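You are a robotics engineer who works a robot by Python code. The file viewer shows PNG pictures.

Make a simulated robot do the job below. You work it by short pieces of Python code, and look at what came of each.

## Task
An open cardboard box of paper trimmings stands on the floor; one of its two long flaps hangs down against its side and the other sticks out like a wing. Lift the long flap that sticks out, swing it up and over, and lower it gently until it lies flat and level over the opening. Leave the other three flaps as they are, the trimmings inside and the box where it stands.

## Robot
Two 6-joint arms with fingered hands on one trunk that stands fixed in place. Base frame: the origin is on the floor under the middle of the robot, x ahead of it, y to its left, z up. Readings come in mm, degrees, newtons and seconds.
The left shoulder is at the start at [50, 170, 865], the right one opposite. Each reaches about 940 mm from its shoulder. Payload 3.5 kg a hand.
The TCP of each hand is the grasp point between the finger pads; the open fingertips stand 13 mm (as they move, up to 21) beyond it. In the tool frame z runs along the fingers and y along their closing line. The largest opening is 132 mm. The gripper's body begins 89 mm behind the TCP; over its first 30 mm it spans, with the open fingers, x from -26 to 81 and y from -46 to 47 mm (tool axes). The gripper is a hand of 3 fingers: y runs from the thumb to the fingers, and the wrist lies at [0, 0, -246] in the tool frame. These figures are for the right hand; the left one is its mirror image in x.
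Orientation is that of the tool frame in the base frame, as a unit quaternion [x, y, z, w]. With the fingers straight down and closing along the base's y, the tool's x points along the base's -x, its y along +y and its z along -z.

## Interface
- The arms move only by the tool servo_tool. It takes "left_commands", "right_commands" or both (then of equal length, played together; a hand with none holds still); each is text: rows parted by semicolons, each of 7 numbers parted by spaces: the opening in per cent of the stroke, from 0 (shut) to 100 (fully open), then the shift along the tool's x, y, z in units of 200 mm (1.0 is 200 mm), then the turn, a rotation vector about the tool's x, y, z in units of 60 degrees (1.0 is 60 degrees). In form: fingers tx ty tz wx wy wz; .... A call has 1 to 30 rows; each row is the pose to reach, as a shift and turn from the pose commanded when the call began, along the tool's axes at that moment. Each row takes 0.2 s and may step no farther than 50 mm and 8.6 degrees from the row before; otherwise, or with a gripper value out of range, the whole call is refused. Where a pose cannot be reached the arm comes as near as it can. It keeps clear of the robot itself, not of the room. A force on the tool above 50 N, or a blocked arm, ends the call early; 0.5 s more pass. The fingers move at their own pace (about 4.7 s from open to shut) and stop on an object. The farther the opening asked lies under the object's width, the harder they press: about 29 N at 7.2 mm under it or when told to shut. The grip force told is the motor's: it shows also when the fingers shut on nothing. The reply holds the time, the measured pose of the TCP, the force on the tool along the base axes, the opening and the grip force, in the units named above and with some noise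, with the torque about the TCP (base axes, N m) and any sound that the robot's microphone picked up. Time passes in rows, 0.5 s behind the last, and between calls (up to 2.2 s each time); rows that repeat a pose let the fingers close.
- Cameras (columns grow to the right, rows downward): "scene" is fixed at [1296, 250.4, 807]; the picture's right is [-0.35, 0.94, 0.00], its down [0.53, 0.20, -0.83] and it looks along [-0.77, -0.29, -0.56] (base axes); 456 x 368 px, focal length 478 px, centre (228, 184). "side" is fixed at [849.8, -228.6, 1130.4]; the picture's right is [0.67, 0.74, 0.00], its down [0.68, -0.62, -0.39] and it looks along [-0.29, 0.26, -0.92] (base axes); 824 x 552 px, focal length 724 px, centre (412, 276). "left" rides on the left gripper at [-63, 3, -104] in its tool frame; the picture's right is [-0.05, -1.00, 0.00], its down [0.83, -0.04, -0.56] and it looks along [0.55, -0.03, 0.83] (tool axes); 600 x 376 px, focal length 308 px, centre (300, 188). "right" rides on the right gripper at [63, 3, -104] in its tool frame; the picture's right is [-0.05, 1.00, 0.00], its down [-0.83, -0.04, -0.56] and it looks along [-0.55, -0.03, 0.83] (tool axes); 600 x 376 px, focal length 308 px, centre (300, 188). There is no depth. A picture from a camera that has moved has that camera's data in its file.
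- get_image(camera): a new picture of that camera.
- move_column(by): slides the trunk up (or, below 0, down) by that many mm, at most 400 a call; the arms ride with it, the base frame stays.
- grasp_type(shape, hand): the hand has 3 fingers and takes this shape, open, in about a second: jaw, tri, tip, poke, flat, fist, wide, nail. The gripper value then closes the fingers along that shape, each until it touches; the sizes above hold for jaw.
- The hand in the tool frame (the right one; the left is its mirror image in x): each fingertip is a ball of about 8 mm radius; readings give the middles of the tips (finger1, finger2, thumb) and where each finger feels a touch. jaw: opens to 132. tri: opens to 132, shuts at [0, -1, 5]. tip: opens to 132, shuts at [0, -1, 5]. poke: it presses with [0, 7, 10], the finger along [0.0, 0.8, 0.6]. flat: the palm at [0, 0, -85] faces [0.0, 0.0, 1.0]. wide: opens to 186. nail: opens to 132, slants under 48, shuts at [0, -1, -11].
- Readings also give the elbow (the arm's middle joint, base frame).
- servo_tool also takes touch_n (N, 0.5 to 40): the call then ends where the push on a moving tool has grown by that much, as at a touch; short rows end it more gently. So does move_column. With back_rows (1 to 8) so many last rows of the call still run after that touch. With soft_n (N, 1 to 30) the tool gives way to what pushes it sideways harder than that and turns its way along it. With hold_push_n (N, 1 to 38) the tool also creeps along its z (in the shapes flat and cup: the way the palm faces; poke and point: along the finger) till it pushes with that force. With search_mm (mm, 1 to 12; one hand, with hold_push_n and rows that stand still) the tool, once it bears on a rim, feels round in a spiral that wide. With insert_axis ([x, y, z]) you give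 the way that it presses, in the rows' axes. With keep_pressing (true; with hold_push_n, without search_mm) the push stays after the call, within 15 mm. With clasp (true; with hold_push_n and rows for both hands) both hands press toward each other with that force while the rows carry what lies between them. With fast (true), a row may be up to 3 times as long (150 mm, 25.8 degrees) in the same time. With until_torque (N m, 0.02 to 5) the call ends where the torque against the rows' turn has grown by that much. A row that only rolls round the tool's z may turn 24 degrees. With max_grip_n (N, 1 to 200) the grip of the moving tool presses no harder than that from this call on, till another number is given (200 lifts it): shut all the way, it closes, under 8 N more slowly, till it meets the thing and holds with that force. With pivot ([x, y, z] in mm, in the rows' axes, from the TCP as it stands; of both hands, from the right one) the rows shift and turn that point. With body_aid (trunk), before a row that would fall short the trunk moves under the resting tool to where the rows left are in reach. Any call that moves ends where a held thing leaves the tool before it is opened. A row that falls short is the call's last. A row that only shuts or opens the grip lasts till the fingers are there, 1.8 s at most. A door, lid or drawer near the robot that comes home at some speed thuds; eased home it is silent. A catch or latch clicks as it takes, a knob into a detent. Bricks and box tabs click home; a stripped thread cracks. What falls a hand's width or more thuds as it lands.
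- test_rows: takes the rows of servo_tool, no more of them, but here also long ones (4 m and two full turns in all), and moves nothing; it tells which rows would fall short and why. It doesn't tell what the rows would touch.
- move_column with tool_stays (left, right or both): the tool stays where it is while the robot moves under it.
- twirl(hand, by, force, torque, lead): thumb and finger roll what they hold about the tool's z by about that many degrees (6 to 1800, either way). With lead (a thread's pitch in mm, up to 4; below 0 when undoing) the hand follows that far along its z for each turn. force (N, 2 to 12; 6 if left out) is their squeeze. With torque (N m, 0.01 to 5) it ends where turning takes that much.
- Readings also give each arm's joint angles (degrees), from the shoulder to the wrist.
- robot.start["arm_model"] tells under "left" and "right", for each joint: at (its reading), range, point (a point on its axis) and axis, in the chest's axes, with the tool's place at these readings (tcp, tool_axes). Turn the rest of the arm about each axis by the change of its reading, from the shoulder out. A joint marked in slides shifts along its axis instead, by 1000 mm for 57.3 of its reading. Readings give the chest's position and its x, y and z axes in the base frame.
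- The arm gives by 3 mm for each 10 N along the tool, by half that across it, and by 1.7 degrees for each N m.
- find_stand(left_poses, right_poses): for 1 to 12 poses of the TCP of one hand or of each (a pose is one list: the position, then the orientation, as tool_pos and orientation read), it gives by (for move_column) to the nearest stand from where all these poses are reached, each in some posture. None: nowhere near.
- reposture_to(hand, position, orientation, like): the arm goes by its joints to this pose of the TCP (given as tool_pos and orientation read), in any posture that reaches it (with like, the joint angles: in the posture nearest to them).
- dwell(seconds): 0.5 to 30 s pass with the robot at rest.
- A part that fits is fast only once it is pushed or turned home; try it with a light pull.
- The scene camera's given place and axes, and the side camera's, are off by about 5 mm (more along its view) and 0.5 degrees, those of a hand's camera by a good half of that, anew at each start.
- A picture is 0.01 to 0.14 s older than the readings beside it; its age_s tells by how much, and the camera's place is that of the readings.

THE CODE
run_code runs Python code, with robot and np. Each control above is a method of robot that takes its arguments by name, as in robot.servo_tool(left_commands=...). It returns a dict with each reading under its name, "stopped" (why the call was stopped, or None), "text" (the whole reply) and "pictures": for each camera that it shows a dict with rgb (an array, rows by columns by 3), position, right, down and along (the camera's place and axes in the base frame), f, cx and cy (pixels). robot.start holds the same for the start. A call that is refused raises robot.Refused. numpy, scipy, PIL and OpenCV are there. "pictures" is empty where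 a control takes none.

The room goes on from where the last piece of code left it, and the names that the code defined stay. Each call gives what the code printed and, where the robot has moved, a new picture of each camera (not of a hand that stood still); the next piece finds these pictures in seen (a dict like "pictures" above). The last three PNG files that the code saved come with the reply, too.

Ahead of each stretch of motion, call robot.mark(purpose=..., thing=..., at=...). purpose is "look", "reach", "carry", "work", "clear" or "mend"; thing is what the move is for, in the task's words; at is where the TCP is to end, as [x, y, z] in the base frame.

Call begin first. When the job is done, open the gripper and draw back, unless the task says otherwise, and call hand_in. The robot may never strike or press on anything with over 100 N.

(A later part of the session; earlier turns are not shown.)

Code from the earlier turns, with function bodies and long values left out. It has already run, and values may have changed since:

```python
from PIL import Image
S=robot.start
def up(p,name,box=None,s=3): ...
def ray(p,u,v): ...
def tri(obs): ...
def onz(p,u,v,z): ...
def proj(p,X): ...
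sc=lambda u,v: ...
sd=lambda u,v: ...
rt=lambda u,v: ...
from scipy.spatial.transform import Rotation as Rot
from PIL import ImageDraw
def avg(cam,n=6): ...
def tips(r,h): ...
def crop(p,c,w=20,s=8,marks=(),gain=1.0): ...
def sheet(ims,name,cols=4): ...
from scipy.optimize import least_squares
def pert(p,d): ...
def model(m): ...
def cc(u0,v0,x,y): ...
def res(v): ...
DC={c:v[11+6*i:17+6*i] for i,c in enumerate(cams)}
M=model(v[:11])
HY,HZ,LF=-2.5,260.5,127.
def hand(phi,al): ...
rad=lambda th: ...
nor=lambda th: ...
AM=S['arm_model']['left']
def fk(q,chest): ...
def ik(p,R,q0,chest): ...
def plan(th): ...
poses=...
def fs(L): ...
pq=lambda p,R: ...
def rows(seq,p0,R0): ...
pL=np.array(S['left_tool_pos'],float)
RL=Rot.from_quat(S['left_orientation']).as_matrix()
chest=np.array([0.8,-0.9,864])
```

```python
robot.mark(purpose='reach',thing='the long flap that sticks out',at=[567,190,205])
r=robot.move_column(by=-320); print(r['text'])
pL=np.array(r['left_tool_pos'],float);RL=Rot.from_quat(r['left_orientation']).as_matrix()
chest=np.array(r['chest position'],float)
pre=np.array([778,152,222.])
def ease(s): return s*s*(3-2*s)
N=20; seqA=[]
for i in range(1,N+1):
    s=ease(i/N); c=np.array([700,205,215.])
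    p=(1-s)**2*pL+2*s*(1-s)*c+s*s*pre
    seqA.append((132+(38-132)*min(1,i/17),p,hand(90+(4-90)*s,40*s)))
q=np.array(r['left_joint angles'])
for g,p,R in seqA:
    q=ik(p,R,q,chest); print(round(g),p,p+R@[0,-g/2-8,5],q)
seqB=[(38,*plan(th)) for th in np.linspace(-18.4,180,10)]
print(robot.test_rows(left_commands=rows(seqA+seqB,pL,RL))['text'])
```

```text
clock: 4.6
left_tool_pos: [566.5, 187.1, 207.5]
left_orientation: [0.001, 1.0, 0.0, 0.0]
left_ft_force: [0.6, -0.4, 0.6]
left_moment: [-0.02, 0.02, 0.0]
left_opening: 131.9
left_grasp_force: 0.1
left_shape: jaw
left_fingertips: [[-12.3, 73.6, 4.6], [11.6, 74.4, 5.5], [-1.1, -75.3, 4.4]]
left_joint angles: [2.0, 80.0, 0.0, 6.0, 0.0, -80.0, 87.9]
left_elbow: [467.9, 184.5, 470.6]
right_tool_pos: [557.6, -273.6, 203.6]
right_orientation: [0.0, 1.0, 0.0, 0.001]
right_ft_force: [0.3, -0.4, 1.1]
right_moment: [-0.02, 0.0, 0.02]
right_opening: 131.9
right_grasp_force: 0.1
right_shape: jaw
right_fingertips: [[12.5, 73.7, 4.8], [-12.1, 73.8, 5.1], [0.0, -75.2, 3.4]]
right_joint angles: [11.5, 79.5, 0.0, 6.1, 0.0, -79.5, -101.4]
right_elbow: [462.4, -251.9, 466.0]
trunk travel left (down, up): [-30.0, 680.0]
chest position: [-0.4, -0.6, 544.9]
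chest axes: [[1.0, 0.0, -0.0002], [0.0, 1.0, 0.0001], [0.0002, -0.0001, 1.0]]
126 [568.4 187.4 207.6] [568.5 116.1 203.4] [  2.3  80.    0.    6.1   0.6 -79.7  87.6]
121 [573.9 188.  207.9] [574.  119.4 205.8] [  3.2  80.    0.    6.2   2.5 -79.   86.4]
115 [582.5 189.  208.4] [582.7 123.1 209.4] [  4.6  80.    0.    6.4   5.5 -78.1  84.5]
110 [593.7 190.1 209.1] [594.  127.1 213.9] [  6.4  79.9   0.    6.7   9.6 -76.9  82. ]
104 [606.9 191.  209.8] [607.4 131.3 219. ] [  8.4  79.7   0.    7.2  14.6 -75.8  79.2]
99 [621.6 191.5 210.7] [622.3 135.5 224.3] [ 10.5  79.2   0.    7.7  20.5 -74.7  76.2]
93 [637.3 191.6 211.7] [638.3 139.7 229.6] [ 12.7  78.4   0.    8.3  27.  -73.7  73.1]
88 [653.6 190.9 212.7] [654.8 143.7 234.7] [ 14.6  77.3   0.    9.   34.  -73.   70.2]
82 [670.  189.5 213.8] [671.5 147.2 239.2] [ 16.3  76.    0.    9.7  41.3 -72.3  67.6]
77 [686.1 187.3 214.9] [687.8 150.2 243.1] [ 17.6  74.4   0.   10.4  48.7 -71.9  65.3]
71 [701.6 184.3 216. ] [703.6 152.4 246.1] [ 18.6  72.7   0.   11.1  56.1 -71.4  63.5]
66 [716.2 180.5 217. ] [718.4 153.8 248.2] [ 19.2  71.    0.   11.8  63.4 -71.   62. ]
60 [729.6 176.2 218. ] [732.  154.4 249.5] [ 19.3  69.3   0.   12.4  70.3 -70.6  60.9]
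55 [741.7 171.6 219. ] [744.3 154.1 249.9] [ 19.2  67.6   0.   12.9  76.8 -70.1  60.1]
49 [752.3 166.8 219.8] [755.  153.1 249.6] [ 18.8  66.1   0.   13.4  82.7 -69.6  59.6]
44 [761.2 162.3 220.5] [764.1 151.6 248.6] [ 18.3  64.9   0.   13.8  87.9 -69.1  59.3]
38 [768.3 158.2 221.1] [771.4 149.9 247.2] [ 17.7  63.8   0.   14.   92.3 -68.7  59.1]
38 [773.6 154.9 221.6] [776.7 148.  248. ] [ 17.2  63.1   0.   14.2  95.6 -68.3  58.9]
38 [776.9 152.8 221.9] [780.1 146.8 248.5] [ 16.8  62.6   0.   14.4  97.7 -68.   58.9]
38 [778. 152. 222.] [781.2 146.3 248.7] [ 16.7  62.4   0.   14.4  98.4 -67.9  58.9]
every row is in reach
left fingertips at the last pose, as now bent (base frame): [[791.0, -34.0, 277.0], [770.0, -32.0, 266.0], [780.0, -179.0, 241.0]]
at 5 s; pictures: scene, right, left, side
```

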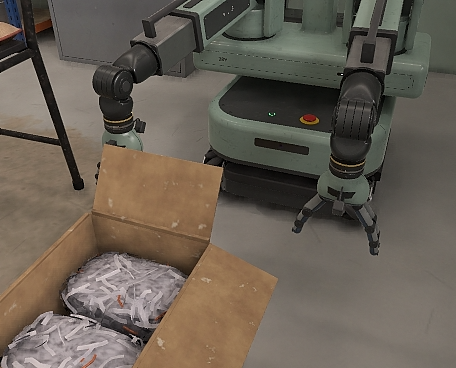

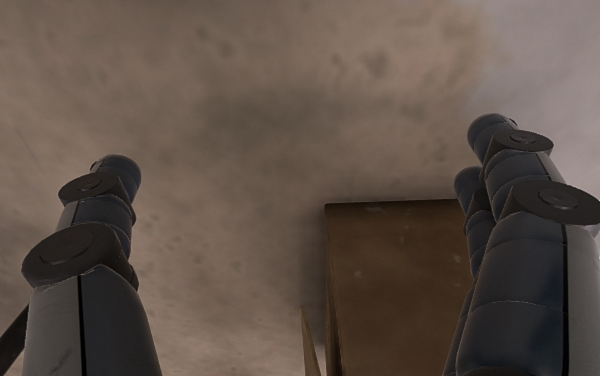

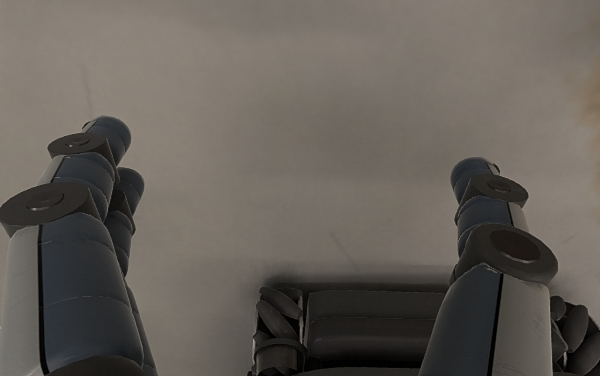

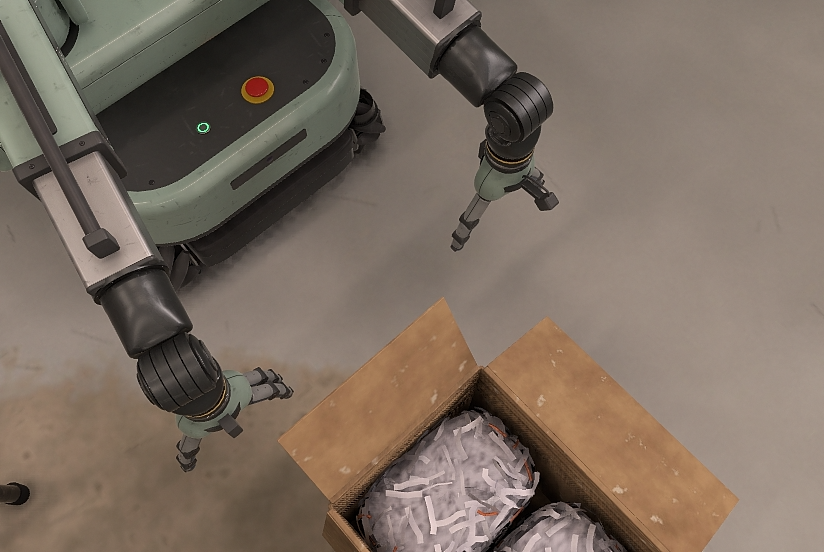

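```python
cur=[np.array([566.6,188.8,207.]),hand(90,0)]
def go(seq,**k):
    r=robot.servo_tool(left_commands=rows(seq,*cur),**k)
    if r['stopped'] is None: cur[:]=[np.array(seq[-1][1]),seq[-1][2]]
    else: cur[:]=[np.array(r['left_tool_pos'],float),Rot.from_quat(r['left_orientation']).as_matrix()]
    print('stopped:',r['stopped']); print('\n'.join(l for l in r['text'].split('\n') if not l.startswith('right_')))
    print('aim',cur[0],'rot err',np.degrees(Rot.from_matrix(Rot.from_quat(r['left_orientation']).as_matrix()@cur[1].T).as_rotvec()))
    return r
robot.mark(purpose='reach',thing='the long flap that sticks out',at=[778,152,222])
r=go(seqA)
```

```text
stopped: None
clock: 9.7
left_tool_pos: [777.9, 152.6, 222.9]
left_orientation: [-0.232, 0.689, -0.639, 0.252]
left_ft_force: [-0.4, -0.8, 0.0]
left_moment: [0.02, -0.02, 0.01]
left_opening: 37.7
left_grasp_force: 0.1
left_shape: jaw
left_fingertips: [[-11.5, 27.7, 5.4], [12.1, 26.6, 5.5], [0.0, -28.1, 4.1]]
left_joint angles: [16.6, 62.5, 0.0, 14.3, 98.4, -67.7, 58.7]
left_elbow: [533.3, 313.4, 284.0]
left joints allow a turn about the tool's z of: [230.0, -110.0]
trunk travel left (down, up): [-30.0, 680.0]
chest position: [-0.4, -0.5, 544.8]
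chest axes: [[1.0, 0.0, -0.0002], [0.0, 1.0, 0.0], [0.0002, 0.0, 1.0]]
aim [778. 152. 222.] rot err [ 0.4 -0.1  0. ]
at 10 s; pictures: scene, left, side
```

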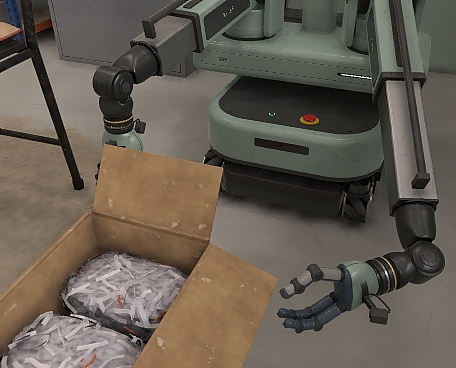

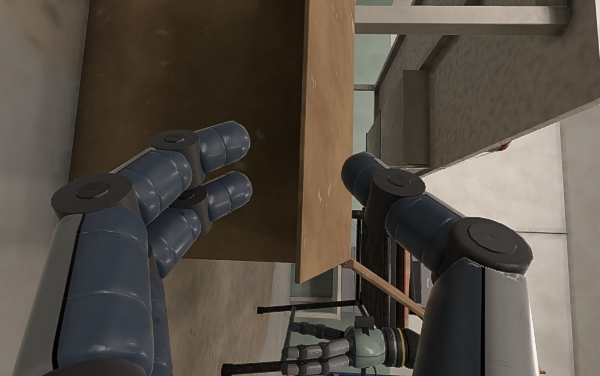

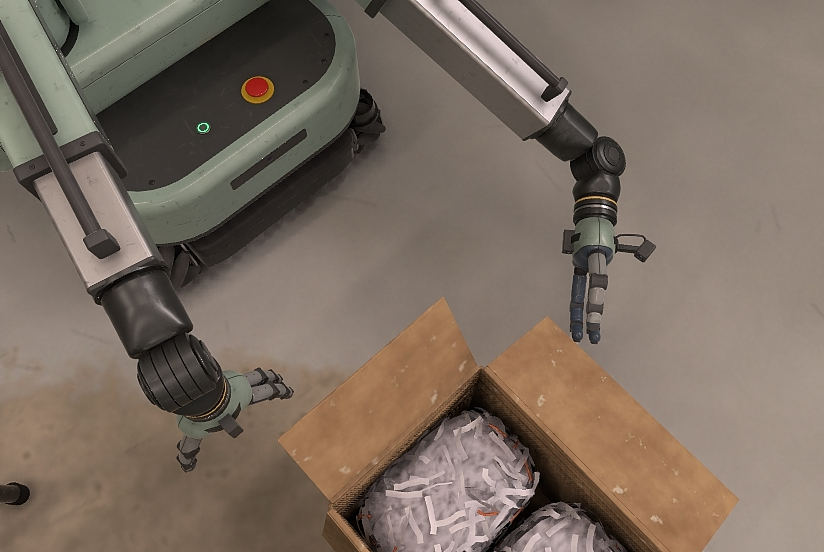

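```python
P1={c:avg(c,4) for c in('scene','side','left')}
C1={c:pert(P1[c],DC[c]) for c in('scene','side')}; C1['left']=P1['left']
def overlay(p,name,lines=(),balls=(),box=None,s=3,gain=1.3):
    im=Image.fromarray(np.clip(np.asarray(p['rgb'])*gain,0,255).astype(np.uint8))
    box=box or (0,0,im.width,im.height); im=im.crop(box); im=im.resize((im.width*s,im.height*s),Image.BICUBIC); d=ImageDraw.Draw(im)
    f=lambda X:tuple((proj(p,X)-box[:2])*s)
    for a,b in lines:
        Q=[a+(b-a)*t for t in np.linspace(0,1,40)]
        for X in Q:
            if (X-p['position'])@p['along']>20:
                x,y=f(X); d.ellipse((x-1,y-1,x+1,y+1),fill=(0,255,255))
    for X in balls:
        x,y=f(X);rr=8*p['f']/((X-p['position'])@p['along'])*s; d.ellipse((x-rr,y-rr,x+rr,y+rr),outline=(255,0,0))
    im.save(name)
LN=[(M[a],M[b]) for a,b in(('C','G'),('D','E'),('C','D'),('A','B'),('F','Hh'),('G','E'))]
T=[cur[0]+cur[1]@np.array(t) for t in r['left_fingertips']]
overlay(C1['left'],'l.png',LN,T,s=2)
overlay(C1['side'],'sd.png',LN,T,box=(520,120,700,370),s=5,gain=1.6)
overlay(C1['scene'],'sc.png',LN,T,box=(250,220,456,350),s=6,gain=1.6)
```

```text
at 10 s; pictures: l.png, sd.png, sc.png
```

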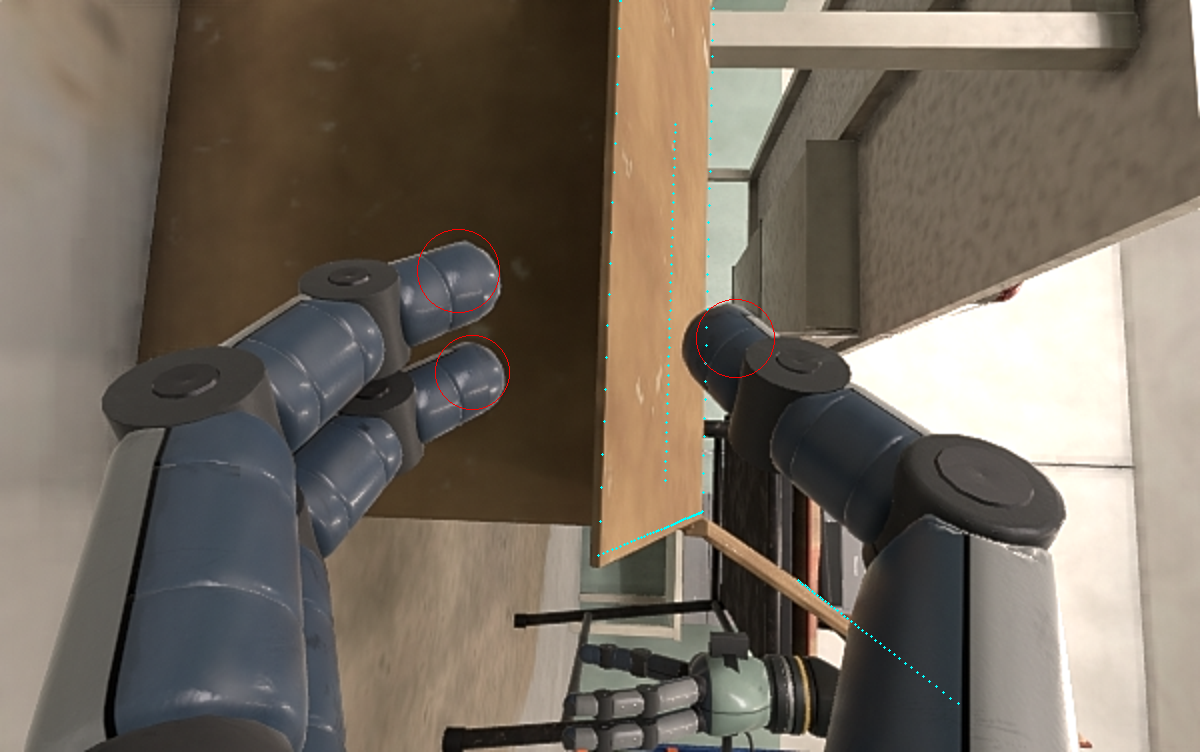

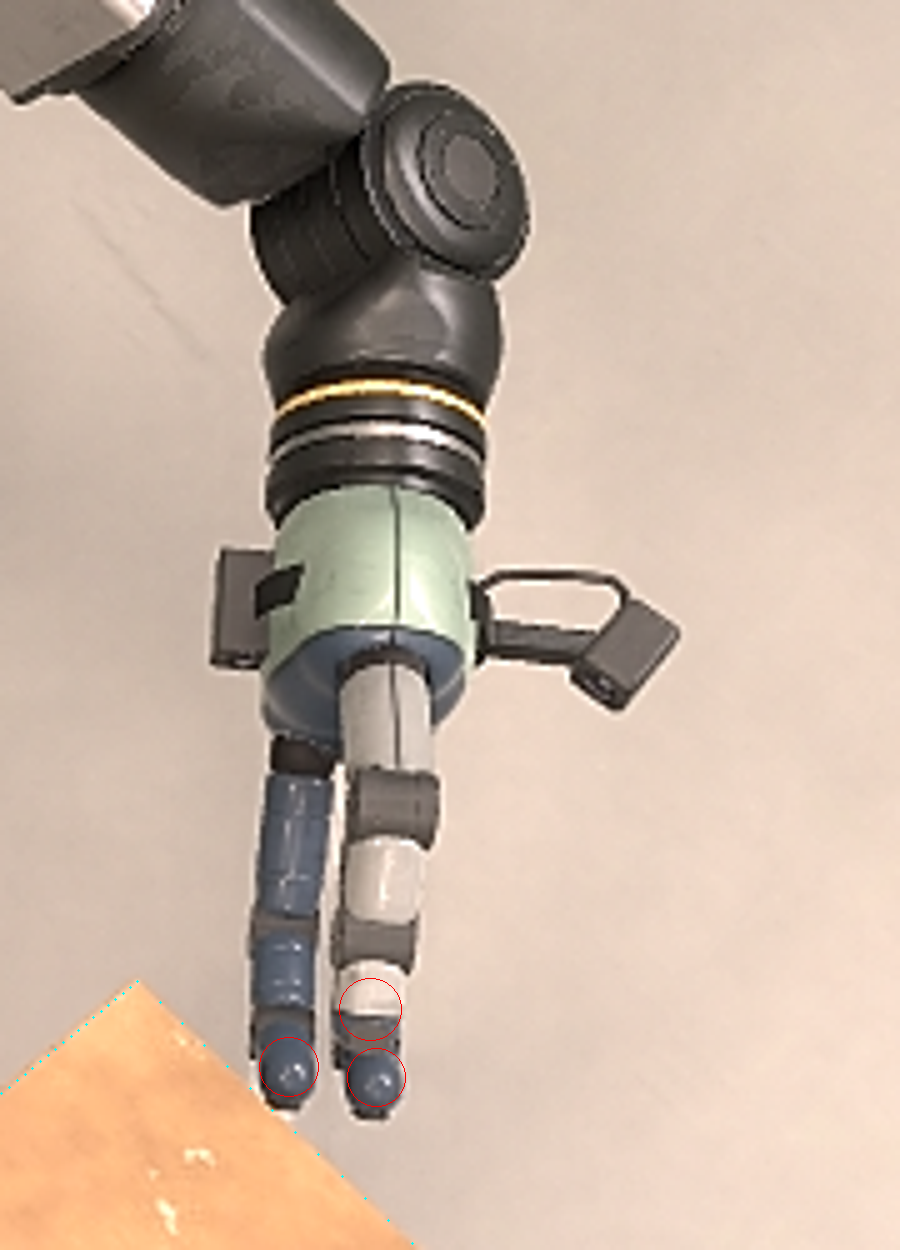

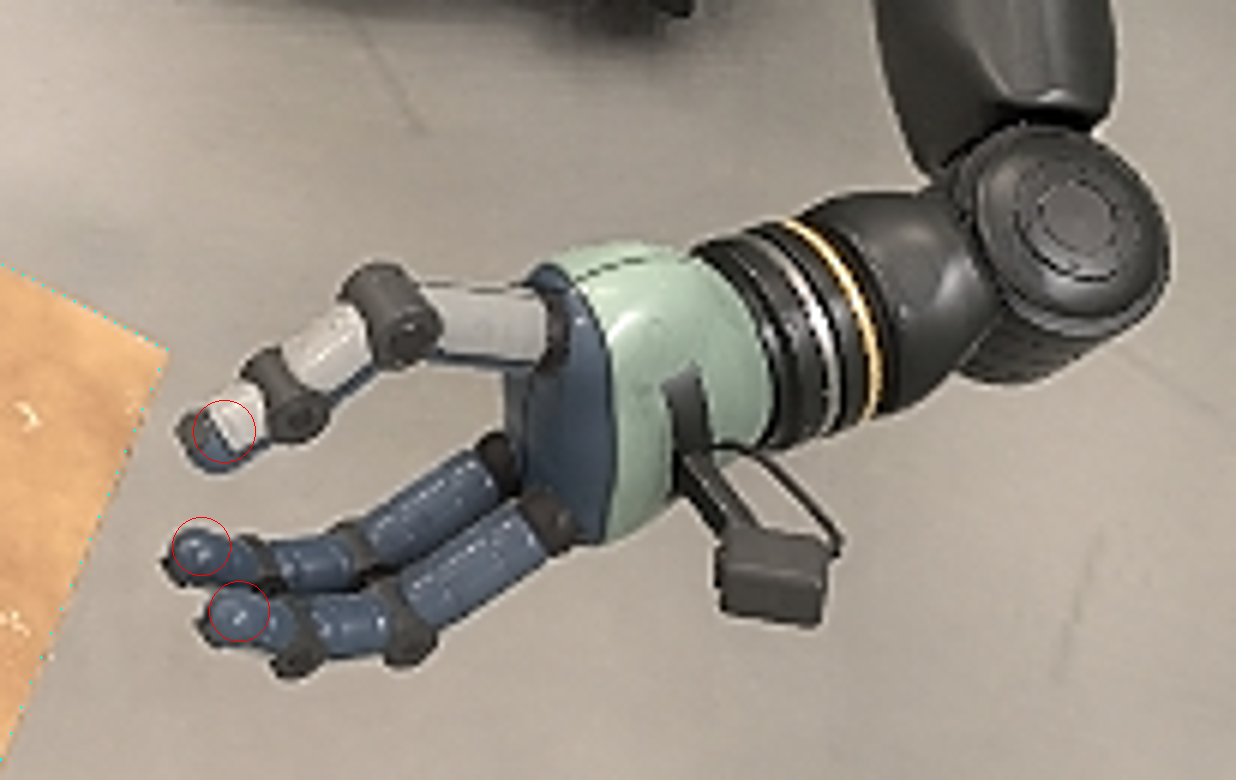

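```python
HO=np.array([0,HY,HZ])
def contact(th,phi,al,g,rho,x=778.,off=10.):
    R=hand(phi,al); B=[R@np.array([s*12,g/2+8,5.4]) for s in(-1,1)]
    a=rho-np.mean([b@rad(th) for b in B]); n=-off-max(b@nor(th) for b in B)
    p=HO+a*rad(th)+n*nor(th); p[0]=x
    return g,p,R
from scipy.interpolate import PchipInterpolator as PI
fphi=PI([-18.4,30,90,130,180],[4,36,74,91,95]); fal=PI([-18.4,30,90,130,180],[40,34,30,28.5,28.5]); fg=PI([-18.4,20,180],[38,24,24])
arc=lambda th:contact(th,float(fphi(th)),float(fal(th)),float(fg(th)),98)
g,p1,R1=arc(-18.4); c=np.array([778,96,220.])
seq=[]
for s in(0.05,0.15,0.29,0.45,0.61,0.76,0.89,1.0):
    seq.append((38,(1-s)**2*cur[0]+2*s*(1-s)*c+s*s*p1,R1))
for th in(-15,-11,-6,-1,4.5,10,15.5,21,26,30): seq.append(arc(th))
q=np.array(r['left_joint angles'])
for g,p,R in seq:
    q=ik(p,R,q,chest); B=[p+R@np.array(t)-HO for t in([-12,g/2+8,5.4],[12,g/2+8,5.4],[0,-g/2-9,4])]
    print(round(g),p,q[3].round(1),[np.array([b@rad(-18.4),b@nor(-18.4)]) for b in B])
t=robot.test_rows(left_commands=rows(seq,*cur))['text'];print(t)
if t.startswith('every'):
    robot.mark(purpose='work',thing='the long flap that sticks out',at=[float(x) for x in seq[-1][1].round()])
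    r=go(seq)
```

```text
38 [778.  146.5 221.9] 14.3 [array([167.2, -13.2]), array([152.9, -19.1]), array([140.1,  35.1])]
38 [778.  136.3 222. ] 14.2 [array([157.4, -16.3]), array([143.2, -22.2]), array([130.3,  32. ])]
38 [778.  123.6 223.1] 14.0 [array([145.1, -19.3]), array([130.8, -25.2]), array([118.,  29.])]
38 [778.  111.5 225.6] 13.8 [array([132.7, -20.8]), array([118.5, -26.7]), array([105.6,  27.5])]
38 [778.  101.8 229.4] 13.6 [array([122.4, -20.2]), array([108.1, -26. ]), array([95.3, 28.1])]
38 [778.   95.  234.3] 13.4 [array([114.4, -17.7]), array([100.1, -23.6]), array([87.3, 30.6])]
38 [778.   90.9 239.4] 13.2 [array([108.8, -14.1]), array([ 94.6, -20. ]), array([81.7, 34.2])]
38 [778.   88.6 244.5] 13.0 [array([105.1, -10. ]), array([ 90.9, -15.9]), array([78. , 38.3])]
36 [778.   90.1 249.3] 12.8 [array([105.5,  -3.7]), array([ 91.7, -10.1]), array([77.2, 42.1])]
35 [778.   91.5 255.1] 12.6 [array([105.5,   3.6]), array([92.1, -3.3]), array([76.1, 46.4])]
32 [778.   92.7 262.4] 12.3 [array([104.7,  12.8]), array([92. ,  5.2]), array([74.2, 51.8])]
30 [778.   93.2 269.9] 12.0 [array([103.2,  21.9]), array([91.1, 13.7]), array([71.9, 57.1])]
27 [778.   93.  278.3] 11.7 [array([100.6,  31.6]), array([89.2, 22.8]), array([68.6, 63. ])]
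26 [778.   92.  286.9] 11.5 [array([97. , 41.1]), array([86.4, 31.8]), array([64.5, 69.1])]
24 [778.   89.9 295.8] 11.2 [array([92.6, 50.2]), array([82.7, 40.3]), array([59.3, 75.3])]
24 [778.   86.8 304.8] 10.9 [array([87.3, 58.8]), array([78.2, 48.5]), array([52.8, 81.6])]
24 [778.   83.1 312.8] 10.7 [array([81.8, 66.1]), array([73.4, 55.5]), array([46.1, 87.1])]
24 [778.   79.6 319. ] 10.6 [array([77. , 71.6]), array([69.2, 60.7]), array([40.4, 91. ])]
every row is in reach
left fingertips at the last pose, as now bent (base frame): [[790.0, 98.0, 299.0], [770.0, 87.0, 291.0], [780.0, 60.0, 340.0]]
stopped: None
clock: 13.8
left_tool_pos: [778.0, 79.3, 318.0]
left_orientation: [-0.132, 0.853, -0.434, 0.26]
left_ft_force: [0.4, 0.8, -0.5]
left_moment: [0.01, -0.01, -0.01]
left_opening: 25.6
left_grasp_force: 0.1
left_shape: jaw
left_fingertips: [[-11.5, 18.8, 5.0], [11.9, 19.3, 5.2], [-0.1, -20.3, 4.4]]
left_touch: [[-11.8, 12.8, 3.9], -, -]
left_joint angles: [7.3, 79.8, 0.0, 10.6, 61.7, -56.8, 74.9]
left_elbow: [539.9, 232.3, 457.7]
left joints allow a turn about the tool's z of: [240.0, -90.0]
trunk travel left (down, up): [-30.0, 680.0]
chest position: [-0.3, -0.5, 544.8]
chest axes: [[1.0, 0.0, -0.0003], [0.0, 1.0, 0.0001], [0.0003, -0.0001, 1.0]]
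aim [778.   79.6 319. ] rot err [ 0.1  0.  -0.1]
at 14 s; pictures: scene, left, side
```

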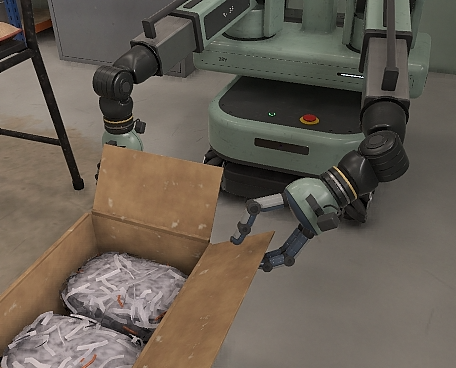

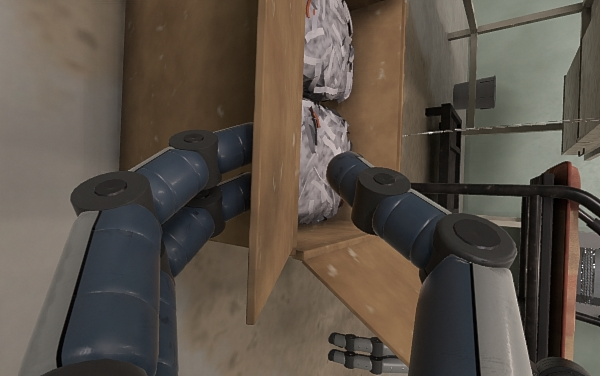

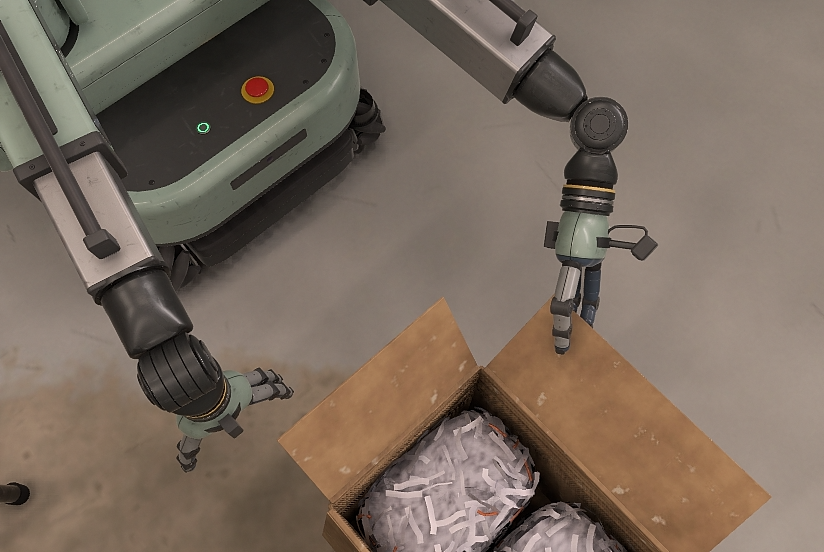

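```python
N=18
seq=[arc(30+100*(0.5*i/N+0.5*ease(i/N))) for i in range(1,N+1)]
t=robot.test_rows(left_commands=rows(seq,*cur))['text'];print(t)
if t.startswith('every'):
    robot.mark(purpose='work',thing='the long flap that sticks out',at=[float(x) for x in seq[-1][1].round()])
    r=go(seq)
```

```text
every row is in reach
left fingertips at the last pose, as now bent (base frame): [[790.0, -56.0, 351.0], [769.0, -55.0, 339.0], [779.0, -96.0, 345.0]]
stopped: None
clock: 17.9
left_tool_pos: [776.6, -75.2, 351.9]
left_orientation: [0.0, 0.969, 0.01, 0.246]
left_ft_force: [0.0, 0.5, 0.8]
left_moment: [0.0, 0.02, -0.03]
left_opening: 24.2
left_grasp_force: 0.0
left_shape: jaw
left_fingertips: [[-11.3, 20.1, 5.5], [12.2, 20.0, 6.0], [-0.1, -20.3, 4.4]]
left_touch: [-, [13.7, 15.6, 10.1], -]
left_joint angles: [-22.3, 91.9, 0.0, 13.7, -12.4, -66.1, 114.6]
left_elbow: [566.6, -45.2, 565.2]
left joints allow a turn about the tool's z of: [280.0, -50.0]
trunk travel left (down, up): [-30.0, 680.0]
chest position: [-0.4, -0.7, 544.8]
chest axes: [[1.0, 0.0, -0.0002], [0.0, 1.0, 0.0004], [0.0002, -0.0004, 1.0]]
aim [778.  -75.2 348.7] rot err [0.1 0.  0.3]
at 18 s; pictures: scene, left, side
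```

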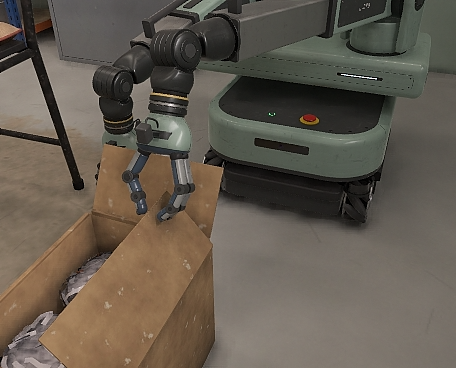

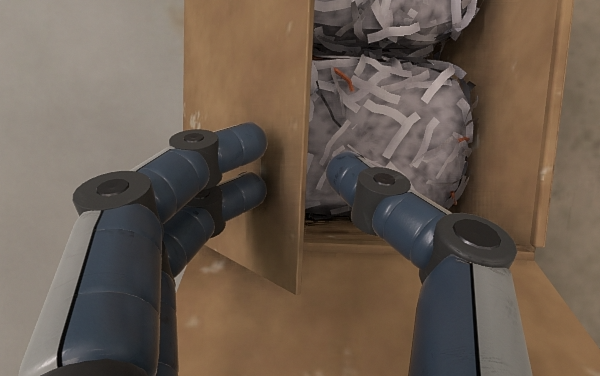

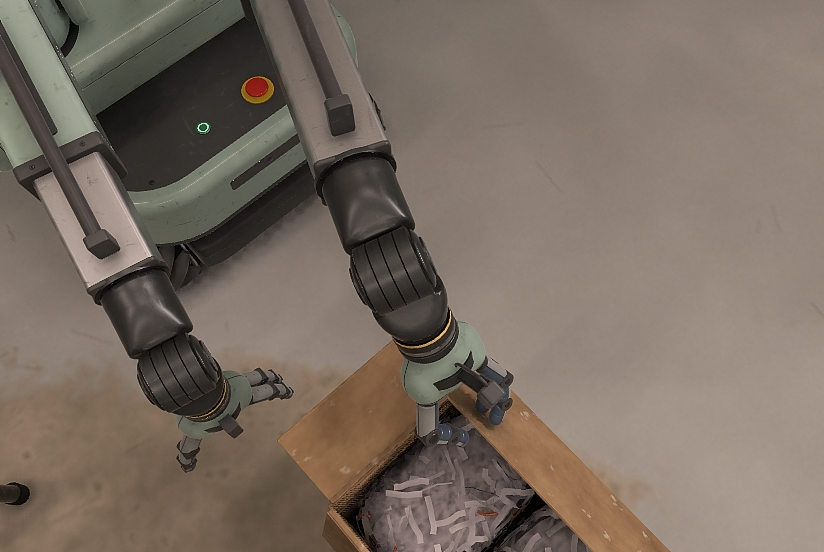

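```python
P2={c:avg(c,4) for c in('scene','side','left')}
C2={c:pert(P2[c],DC[c]) for c in('scene','side')}; C2['left']=P2['left']
def flaplines(th,o=2):
    a=HO+o*nor(th); b=a+LF*rad(th); X0=np.array([730.,0,0]);X1=np.array([1047.5,-0.6,0])
    return [(a+X0,b+X0),(b+X0,b+X1),(a+X1,b+X1),(a+X0,a+X1)]
T=[cur[0]+cur[1]@np.array(t) for t in r['left_fingertips']]
LN=flaplines(130)+[(M['A'],M['B']),(M['F'],M['Hh']),(M['C'],M['F'])]
overlay(C2['left'],'l.png',LN,T,s=2)
overlay(C2['side'],'sd.png',LN,T,box=(260,300,700,552),s=3)
overlay(C2['scene'],'sc.png',LN,T,box=(0,120,260,368),s=5)
# clearance of the hand to the near short flap
def clear(p,R):
    Q=[[43,y,z] for y in(-15,15) for z in(-98,-132)]+[[33*np.cos(a),33*np.sin(a),z] for a in np.linspace(0,6.28,24) for z in np.arange(-135,-215,-8)]+[[28,y,z] for y in(-45,45) for z in(-20,-60,-100)]
    Q=p+np.array(Q)@R.T; a=np.array([728,262.5]);b=np.array([656,372.]);d=b-a
    t=np.clip((Q[:,[0,2]]-a)@d/(d@d),0,1); return np.linalg.norm(Q[:,[0,2]]-a-t[:,None]*d,axis=1).min()
q=np.array(r['left_joint angles'])
for phi,al,g,rho,x in((95,28.5,24,98,778),(91,28.5,24,98,785),(91,27,28,98,782),(90,28,30,98,787),(90,30,30,98,795),(88,27,30,98,786)):
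    g,p,R=contact(181,phi,al,g,rho,x); print(phi,al,g,p,ik(p,R,q,chest)[3].round(2),clear(p,R).round(1))
```

```text
95 28.5 24 [ 778.  -121.1  277.5] 15.29 14.6
91 28.5 24 [ 785.  -120.8  278.9] 15.25 21.9
91 27 28 [ 782.  -122.8  278.7] 15.43 21.9
90 28 30 [ 787.  -123.8  279.2] 15.43 24.7
90 30 30 [ 795.  -123.8  279.5] 15.47 28.1
88 27 30 [ 786.  -123.6  279.8] 15.38 25.7
at 18 s; pictures: l.png, sd.png, sc.png
```

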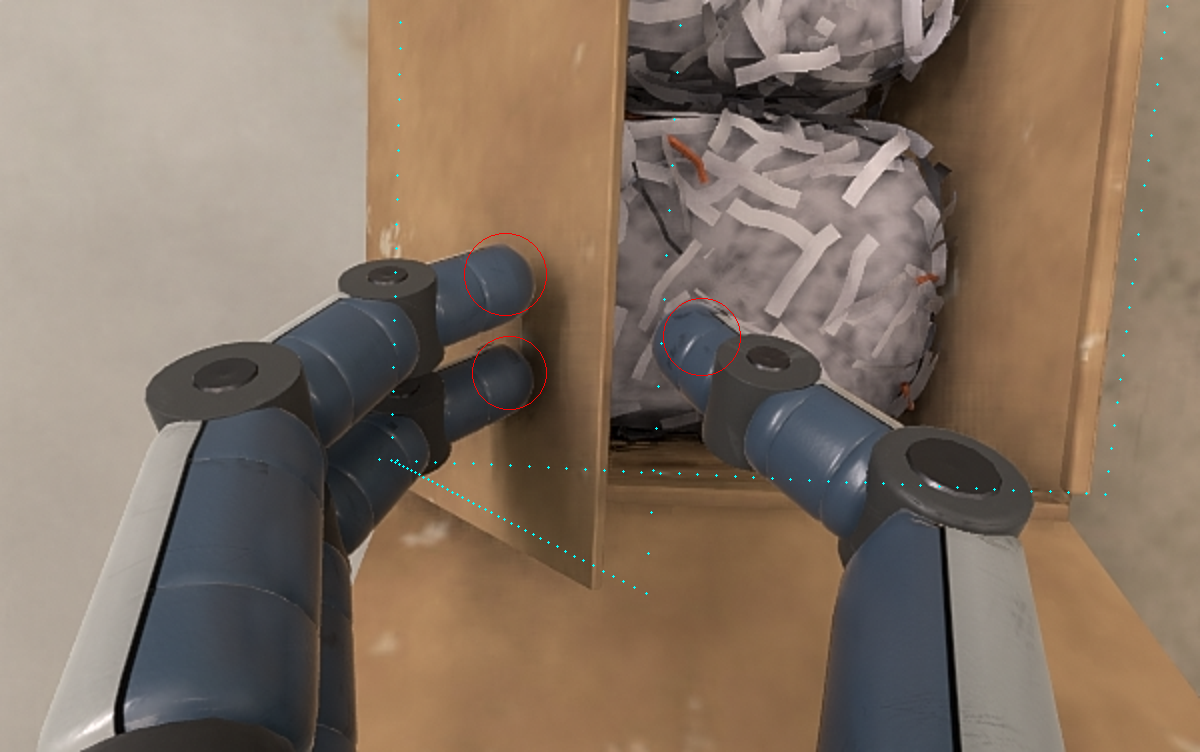

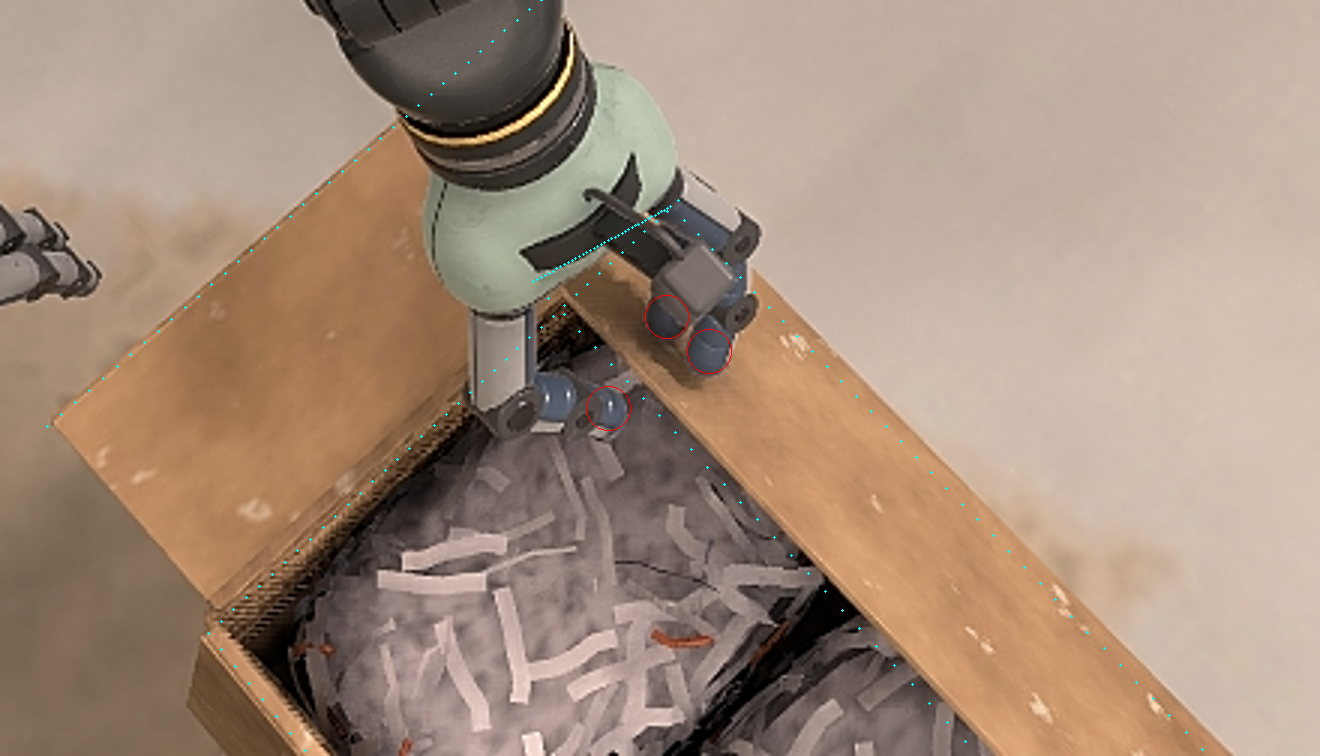

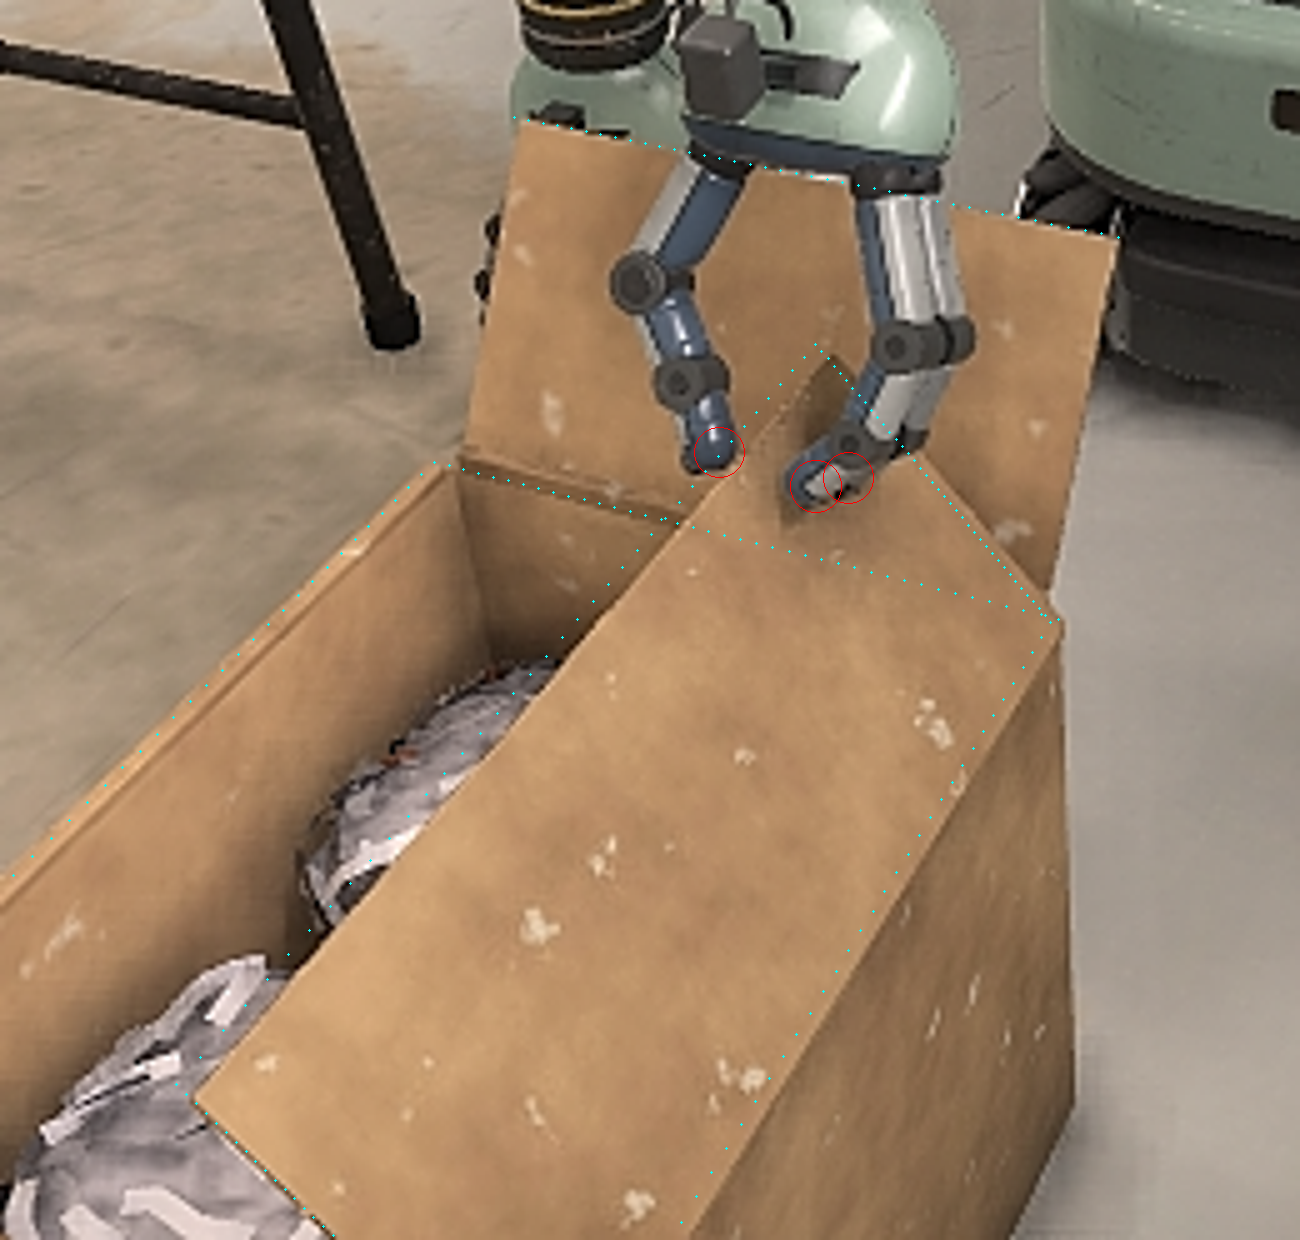

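```python
N=16; seq=[]
for i in range(1,N+1):
    u=i/N; s=0.5*ease(u)+0.5*(1-(1-u)**2)
    seq.append(contact(130+49.5*s,91-1*s,28.5,24+7*min(1,2.5*s),98-2*s,778+8*s))
t=robot.test_rows(left_commands=rows(seq,*cur))['text'];print(t)
if t.startswith('every'):
    robot.mark(purpose='work',thing='the long flap that sticks out',at=[float(x) for x in seq[-1][1].round()])
    r=go(seq)
```

```text
every row is in reach
left fingertips at the last pose, as now bent (base frame): [[799.0, -102.0, 283.0], [778.0, -102.0, 271.0], [787.0, -143.0, 279.0]]
stopped: None
clock: 21.3
left_tool_pos: [785.6, -122.0, 283.4]
left_orientation: [-0.002, 0.969, 0.003, 0.249]
left_ft_force: [-0.6, -0.6, 1.6]
left_moment: [0.06, 0.01, -0.04]
left_opening: 30.5
left_grasp_force: 0.0
left_shape: jaw
left_fingertips: [[-11.7, 22.9, 5.1], [12.1, 22.9, 4.6], [0.0, -23.8, 3.7]]
left_touch: [-, [15.9, 21.8, 14.1], -]
left_joint angles: [-25.4, 86.1, 0.0, 15.1, -14.0, -60.6, 119.6]
left_elbow: [578.1, -78.5, 507.6]
left joints allow a turn about the tool's z of: [290.0, -50.0]
trunk travel left (down, up): [-30.0, 680.0]
chest position: [-0.4, -0.7, 544.9]
chest axes: [[1.0, 0.0, -0.0001], [0.0, 1.0, 0.0004], [0.0001, -0.0004, 1.0]]
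heard: thud
aim [ 786.  -121.9  281.8] rot err [ 0.3 -0.3  0.3]
at 21 s; pictures: scene, left, side
```

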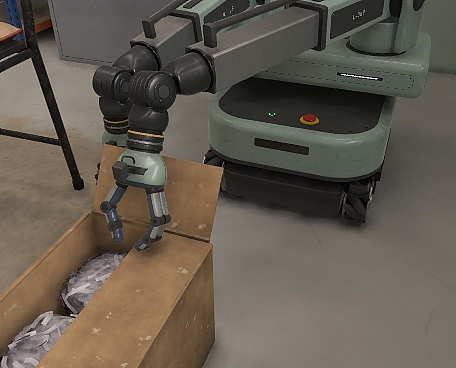

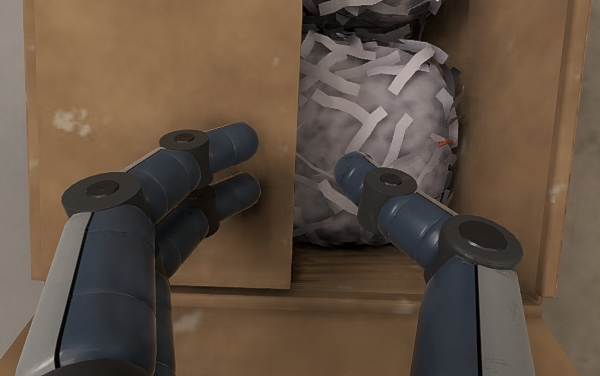

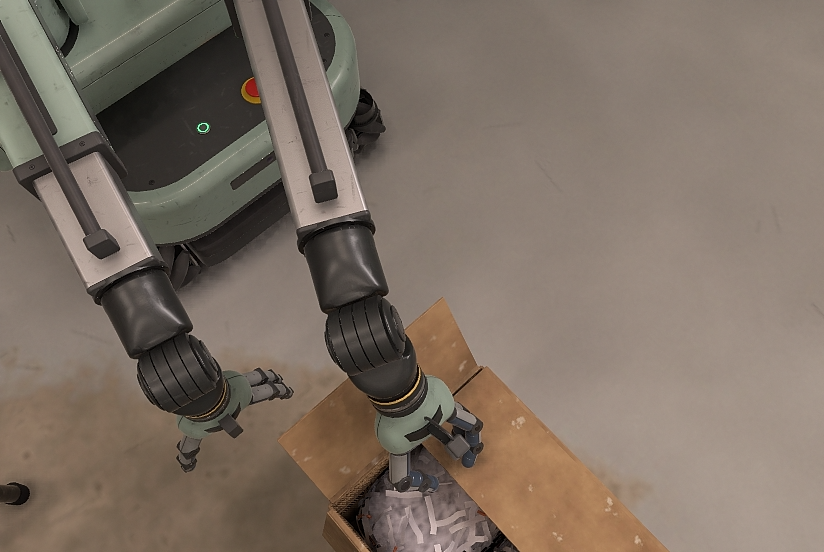

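```python
P3={c:avg(c,6) for c in('scene','side','left')}
C3={c:pert(P3[c],DC[c]) for c in('scene','side')}; C3['left']=P3['left']
T=[cur[0]+cur[1]@np.array(t) for t in r['left_fingertips']]
LN=flaplines(180,-2)+[(M['A'],M['B']),(M['F'],M['Hh']),(M['C'],M['F'])]
overlay(C3['left'],'l.png',LN,T,s=2)
overlay(C3['side'],'sd.png',LN,T,box=(260,280,700,552),s=3)
overlay(C3['scene'],'sc.png',LN,T,box=(0,120,260,368),s=5)
print(robot.get_image(camera='right')['text'])
print({k:v for k,v in r.items() if k not in('pictures','text')})
```

```text
taken
{'stopped': None, 'clock': 21.3, 'left_tool_pos': [785.6, -122.0, 283.4], 'left_orientation': [-0.002, 0.969, 0.003, 0.249], 'left_ft_force': [-0.6, -0.6, 1.6], 'left_moment': [0.06, 0.01, -0.04], 'left_opening': 30.5, 'left_grasp_force': 0.0, 'left_shape': 'jaw', 'left_fingertips': [[-11.7, 22.9, 5.1], [12.1, 22.9, 4.6], [0.0, -23.8, 3.7]], 'left_touch': [None, [15.9, 21.8, 14.1], None], 'left_joint angles': [-25.4, 86.1, 0.0, 15.1, -14.0, -60.6, 119.6], 'left_elbow': [578.1, -78.5, 507.6], 'right_tool_pos': [556.7, -274.3, 202.6], 'right_orientation': [0.0, 1.0, 0.0, 0.001], 'right_ft_force': [-0.7, 0.4, -0.6], 'right_moment': [0.04, -0.01, 0.02], 'right_opening': 131.9, 'right_grasp_force': 0.1, 'right_shape': 'jaw', 'right_fingertips': [[12.5, 73.7, 4.8], [-12.1, 73.8, 5.1], [0.0, -75.2, 3.4]], 'right_joint angles': [11.5, 79.4, 0.0, 6.1, 0.0, -79.4, -101.4], 'right_elbow': [462.4, -251.9, 466.0], "left joints allow a turn about the tool's z of": [290.0, -50.0], 'trunk travel left (down, up)': [-30.0, 680.0], 'chest position': [-0.4, -0.7, 544.9], 'chest axes': [[1.0, 0.0, -0.0001], [0.0, 1.0, 0.0004], [0.0001, -0.0004, 1.0]], 'heard': 'thud'}
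at 21 s; pictures: l.png, sd.png, sc.png
```

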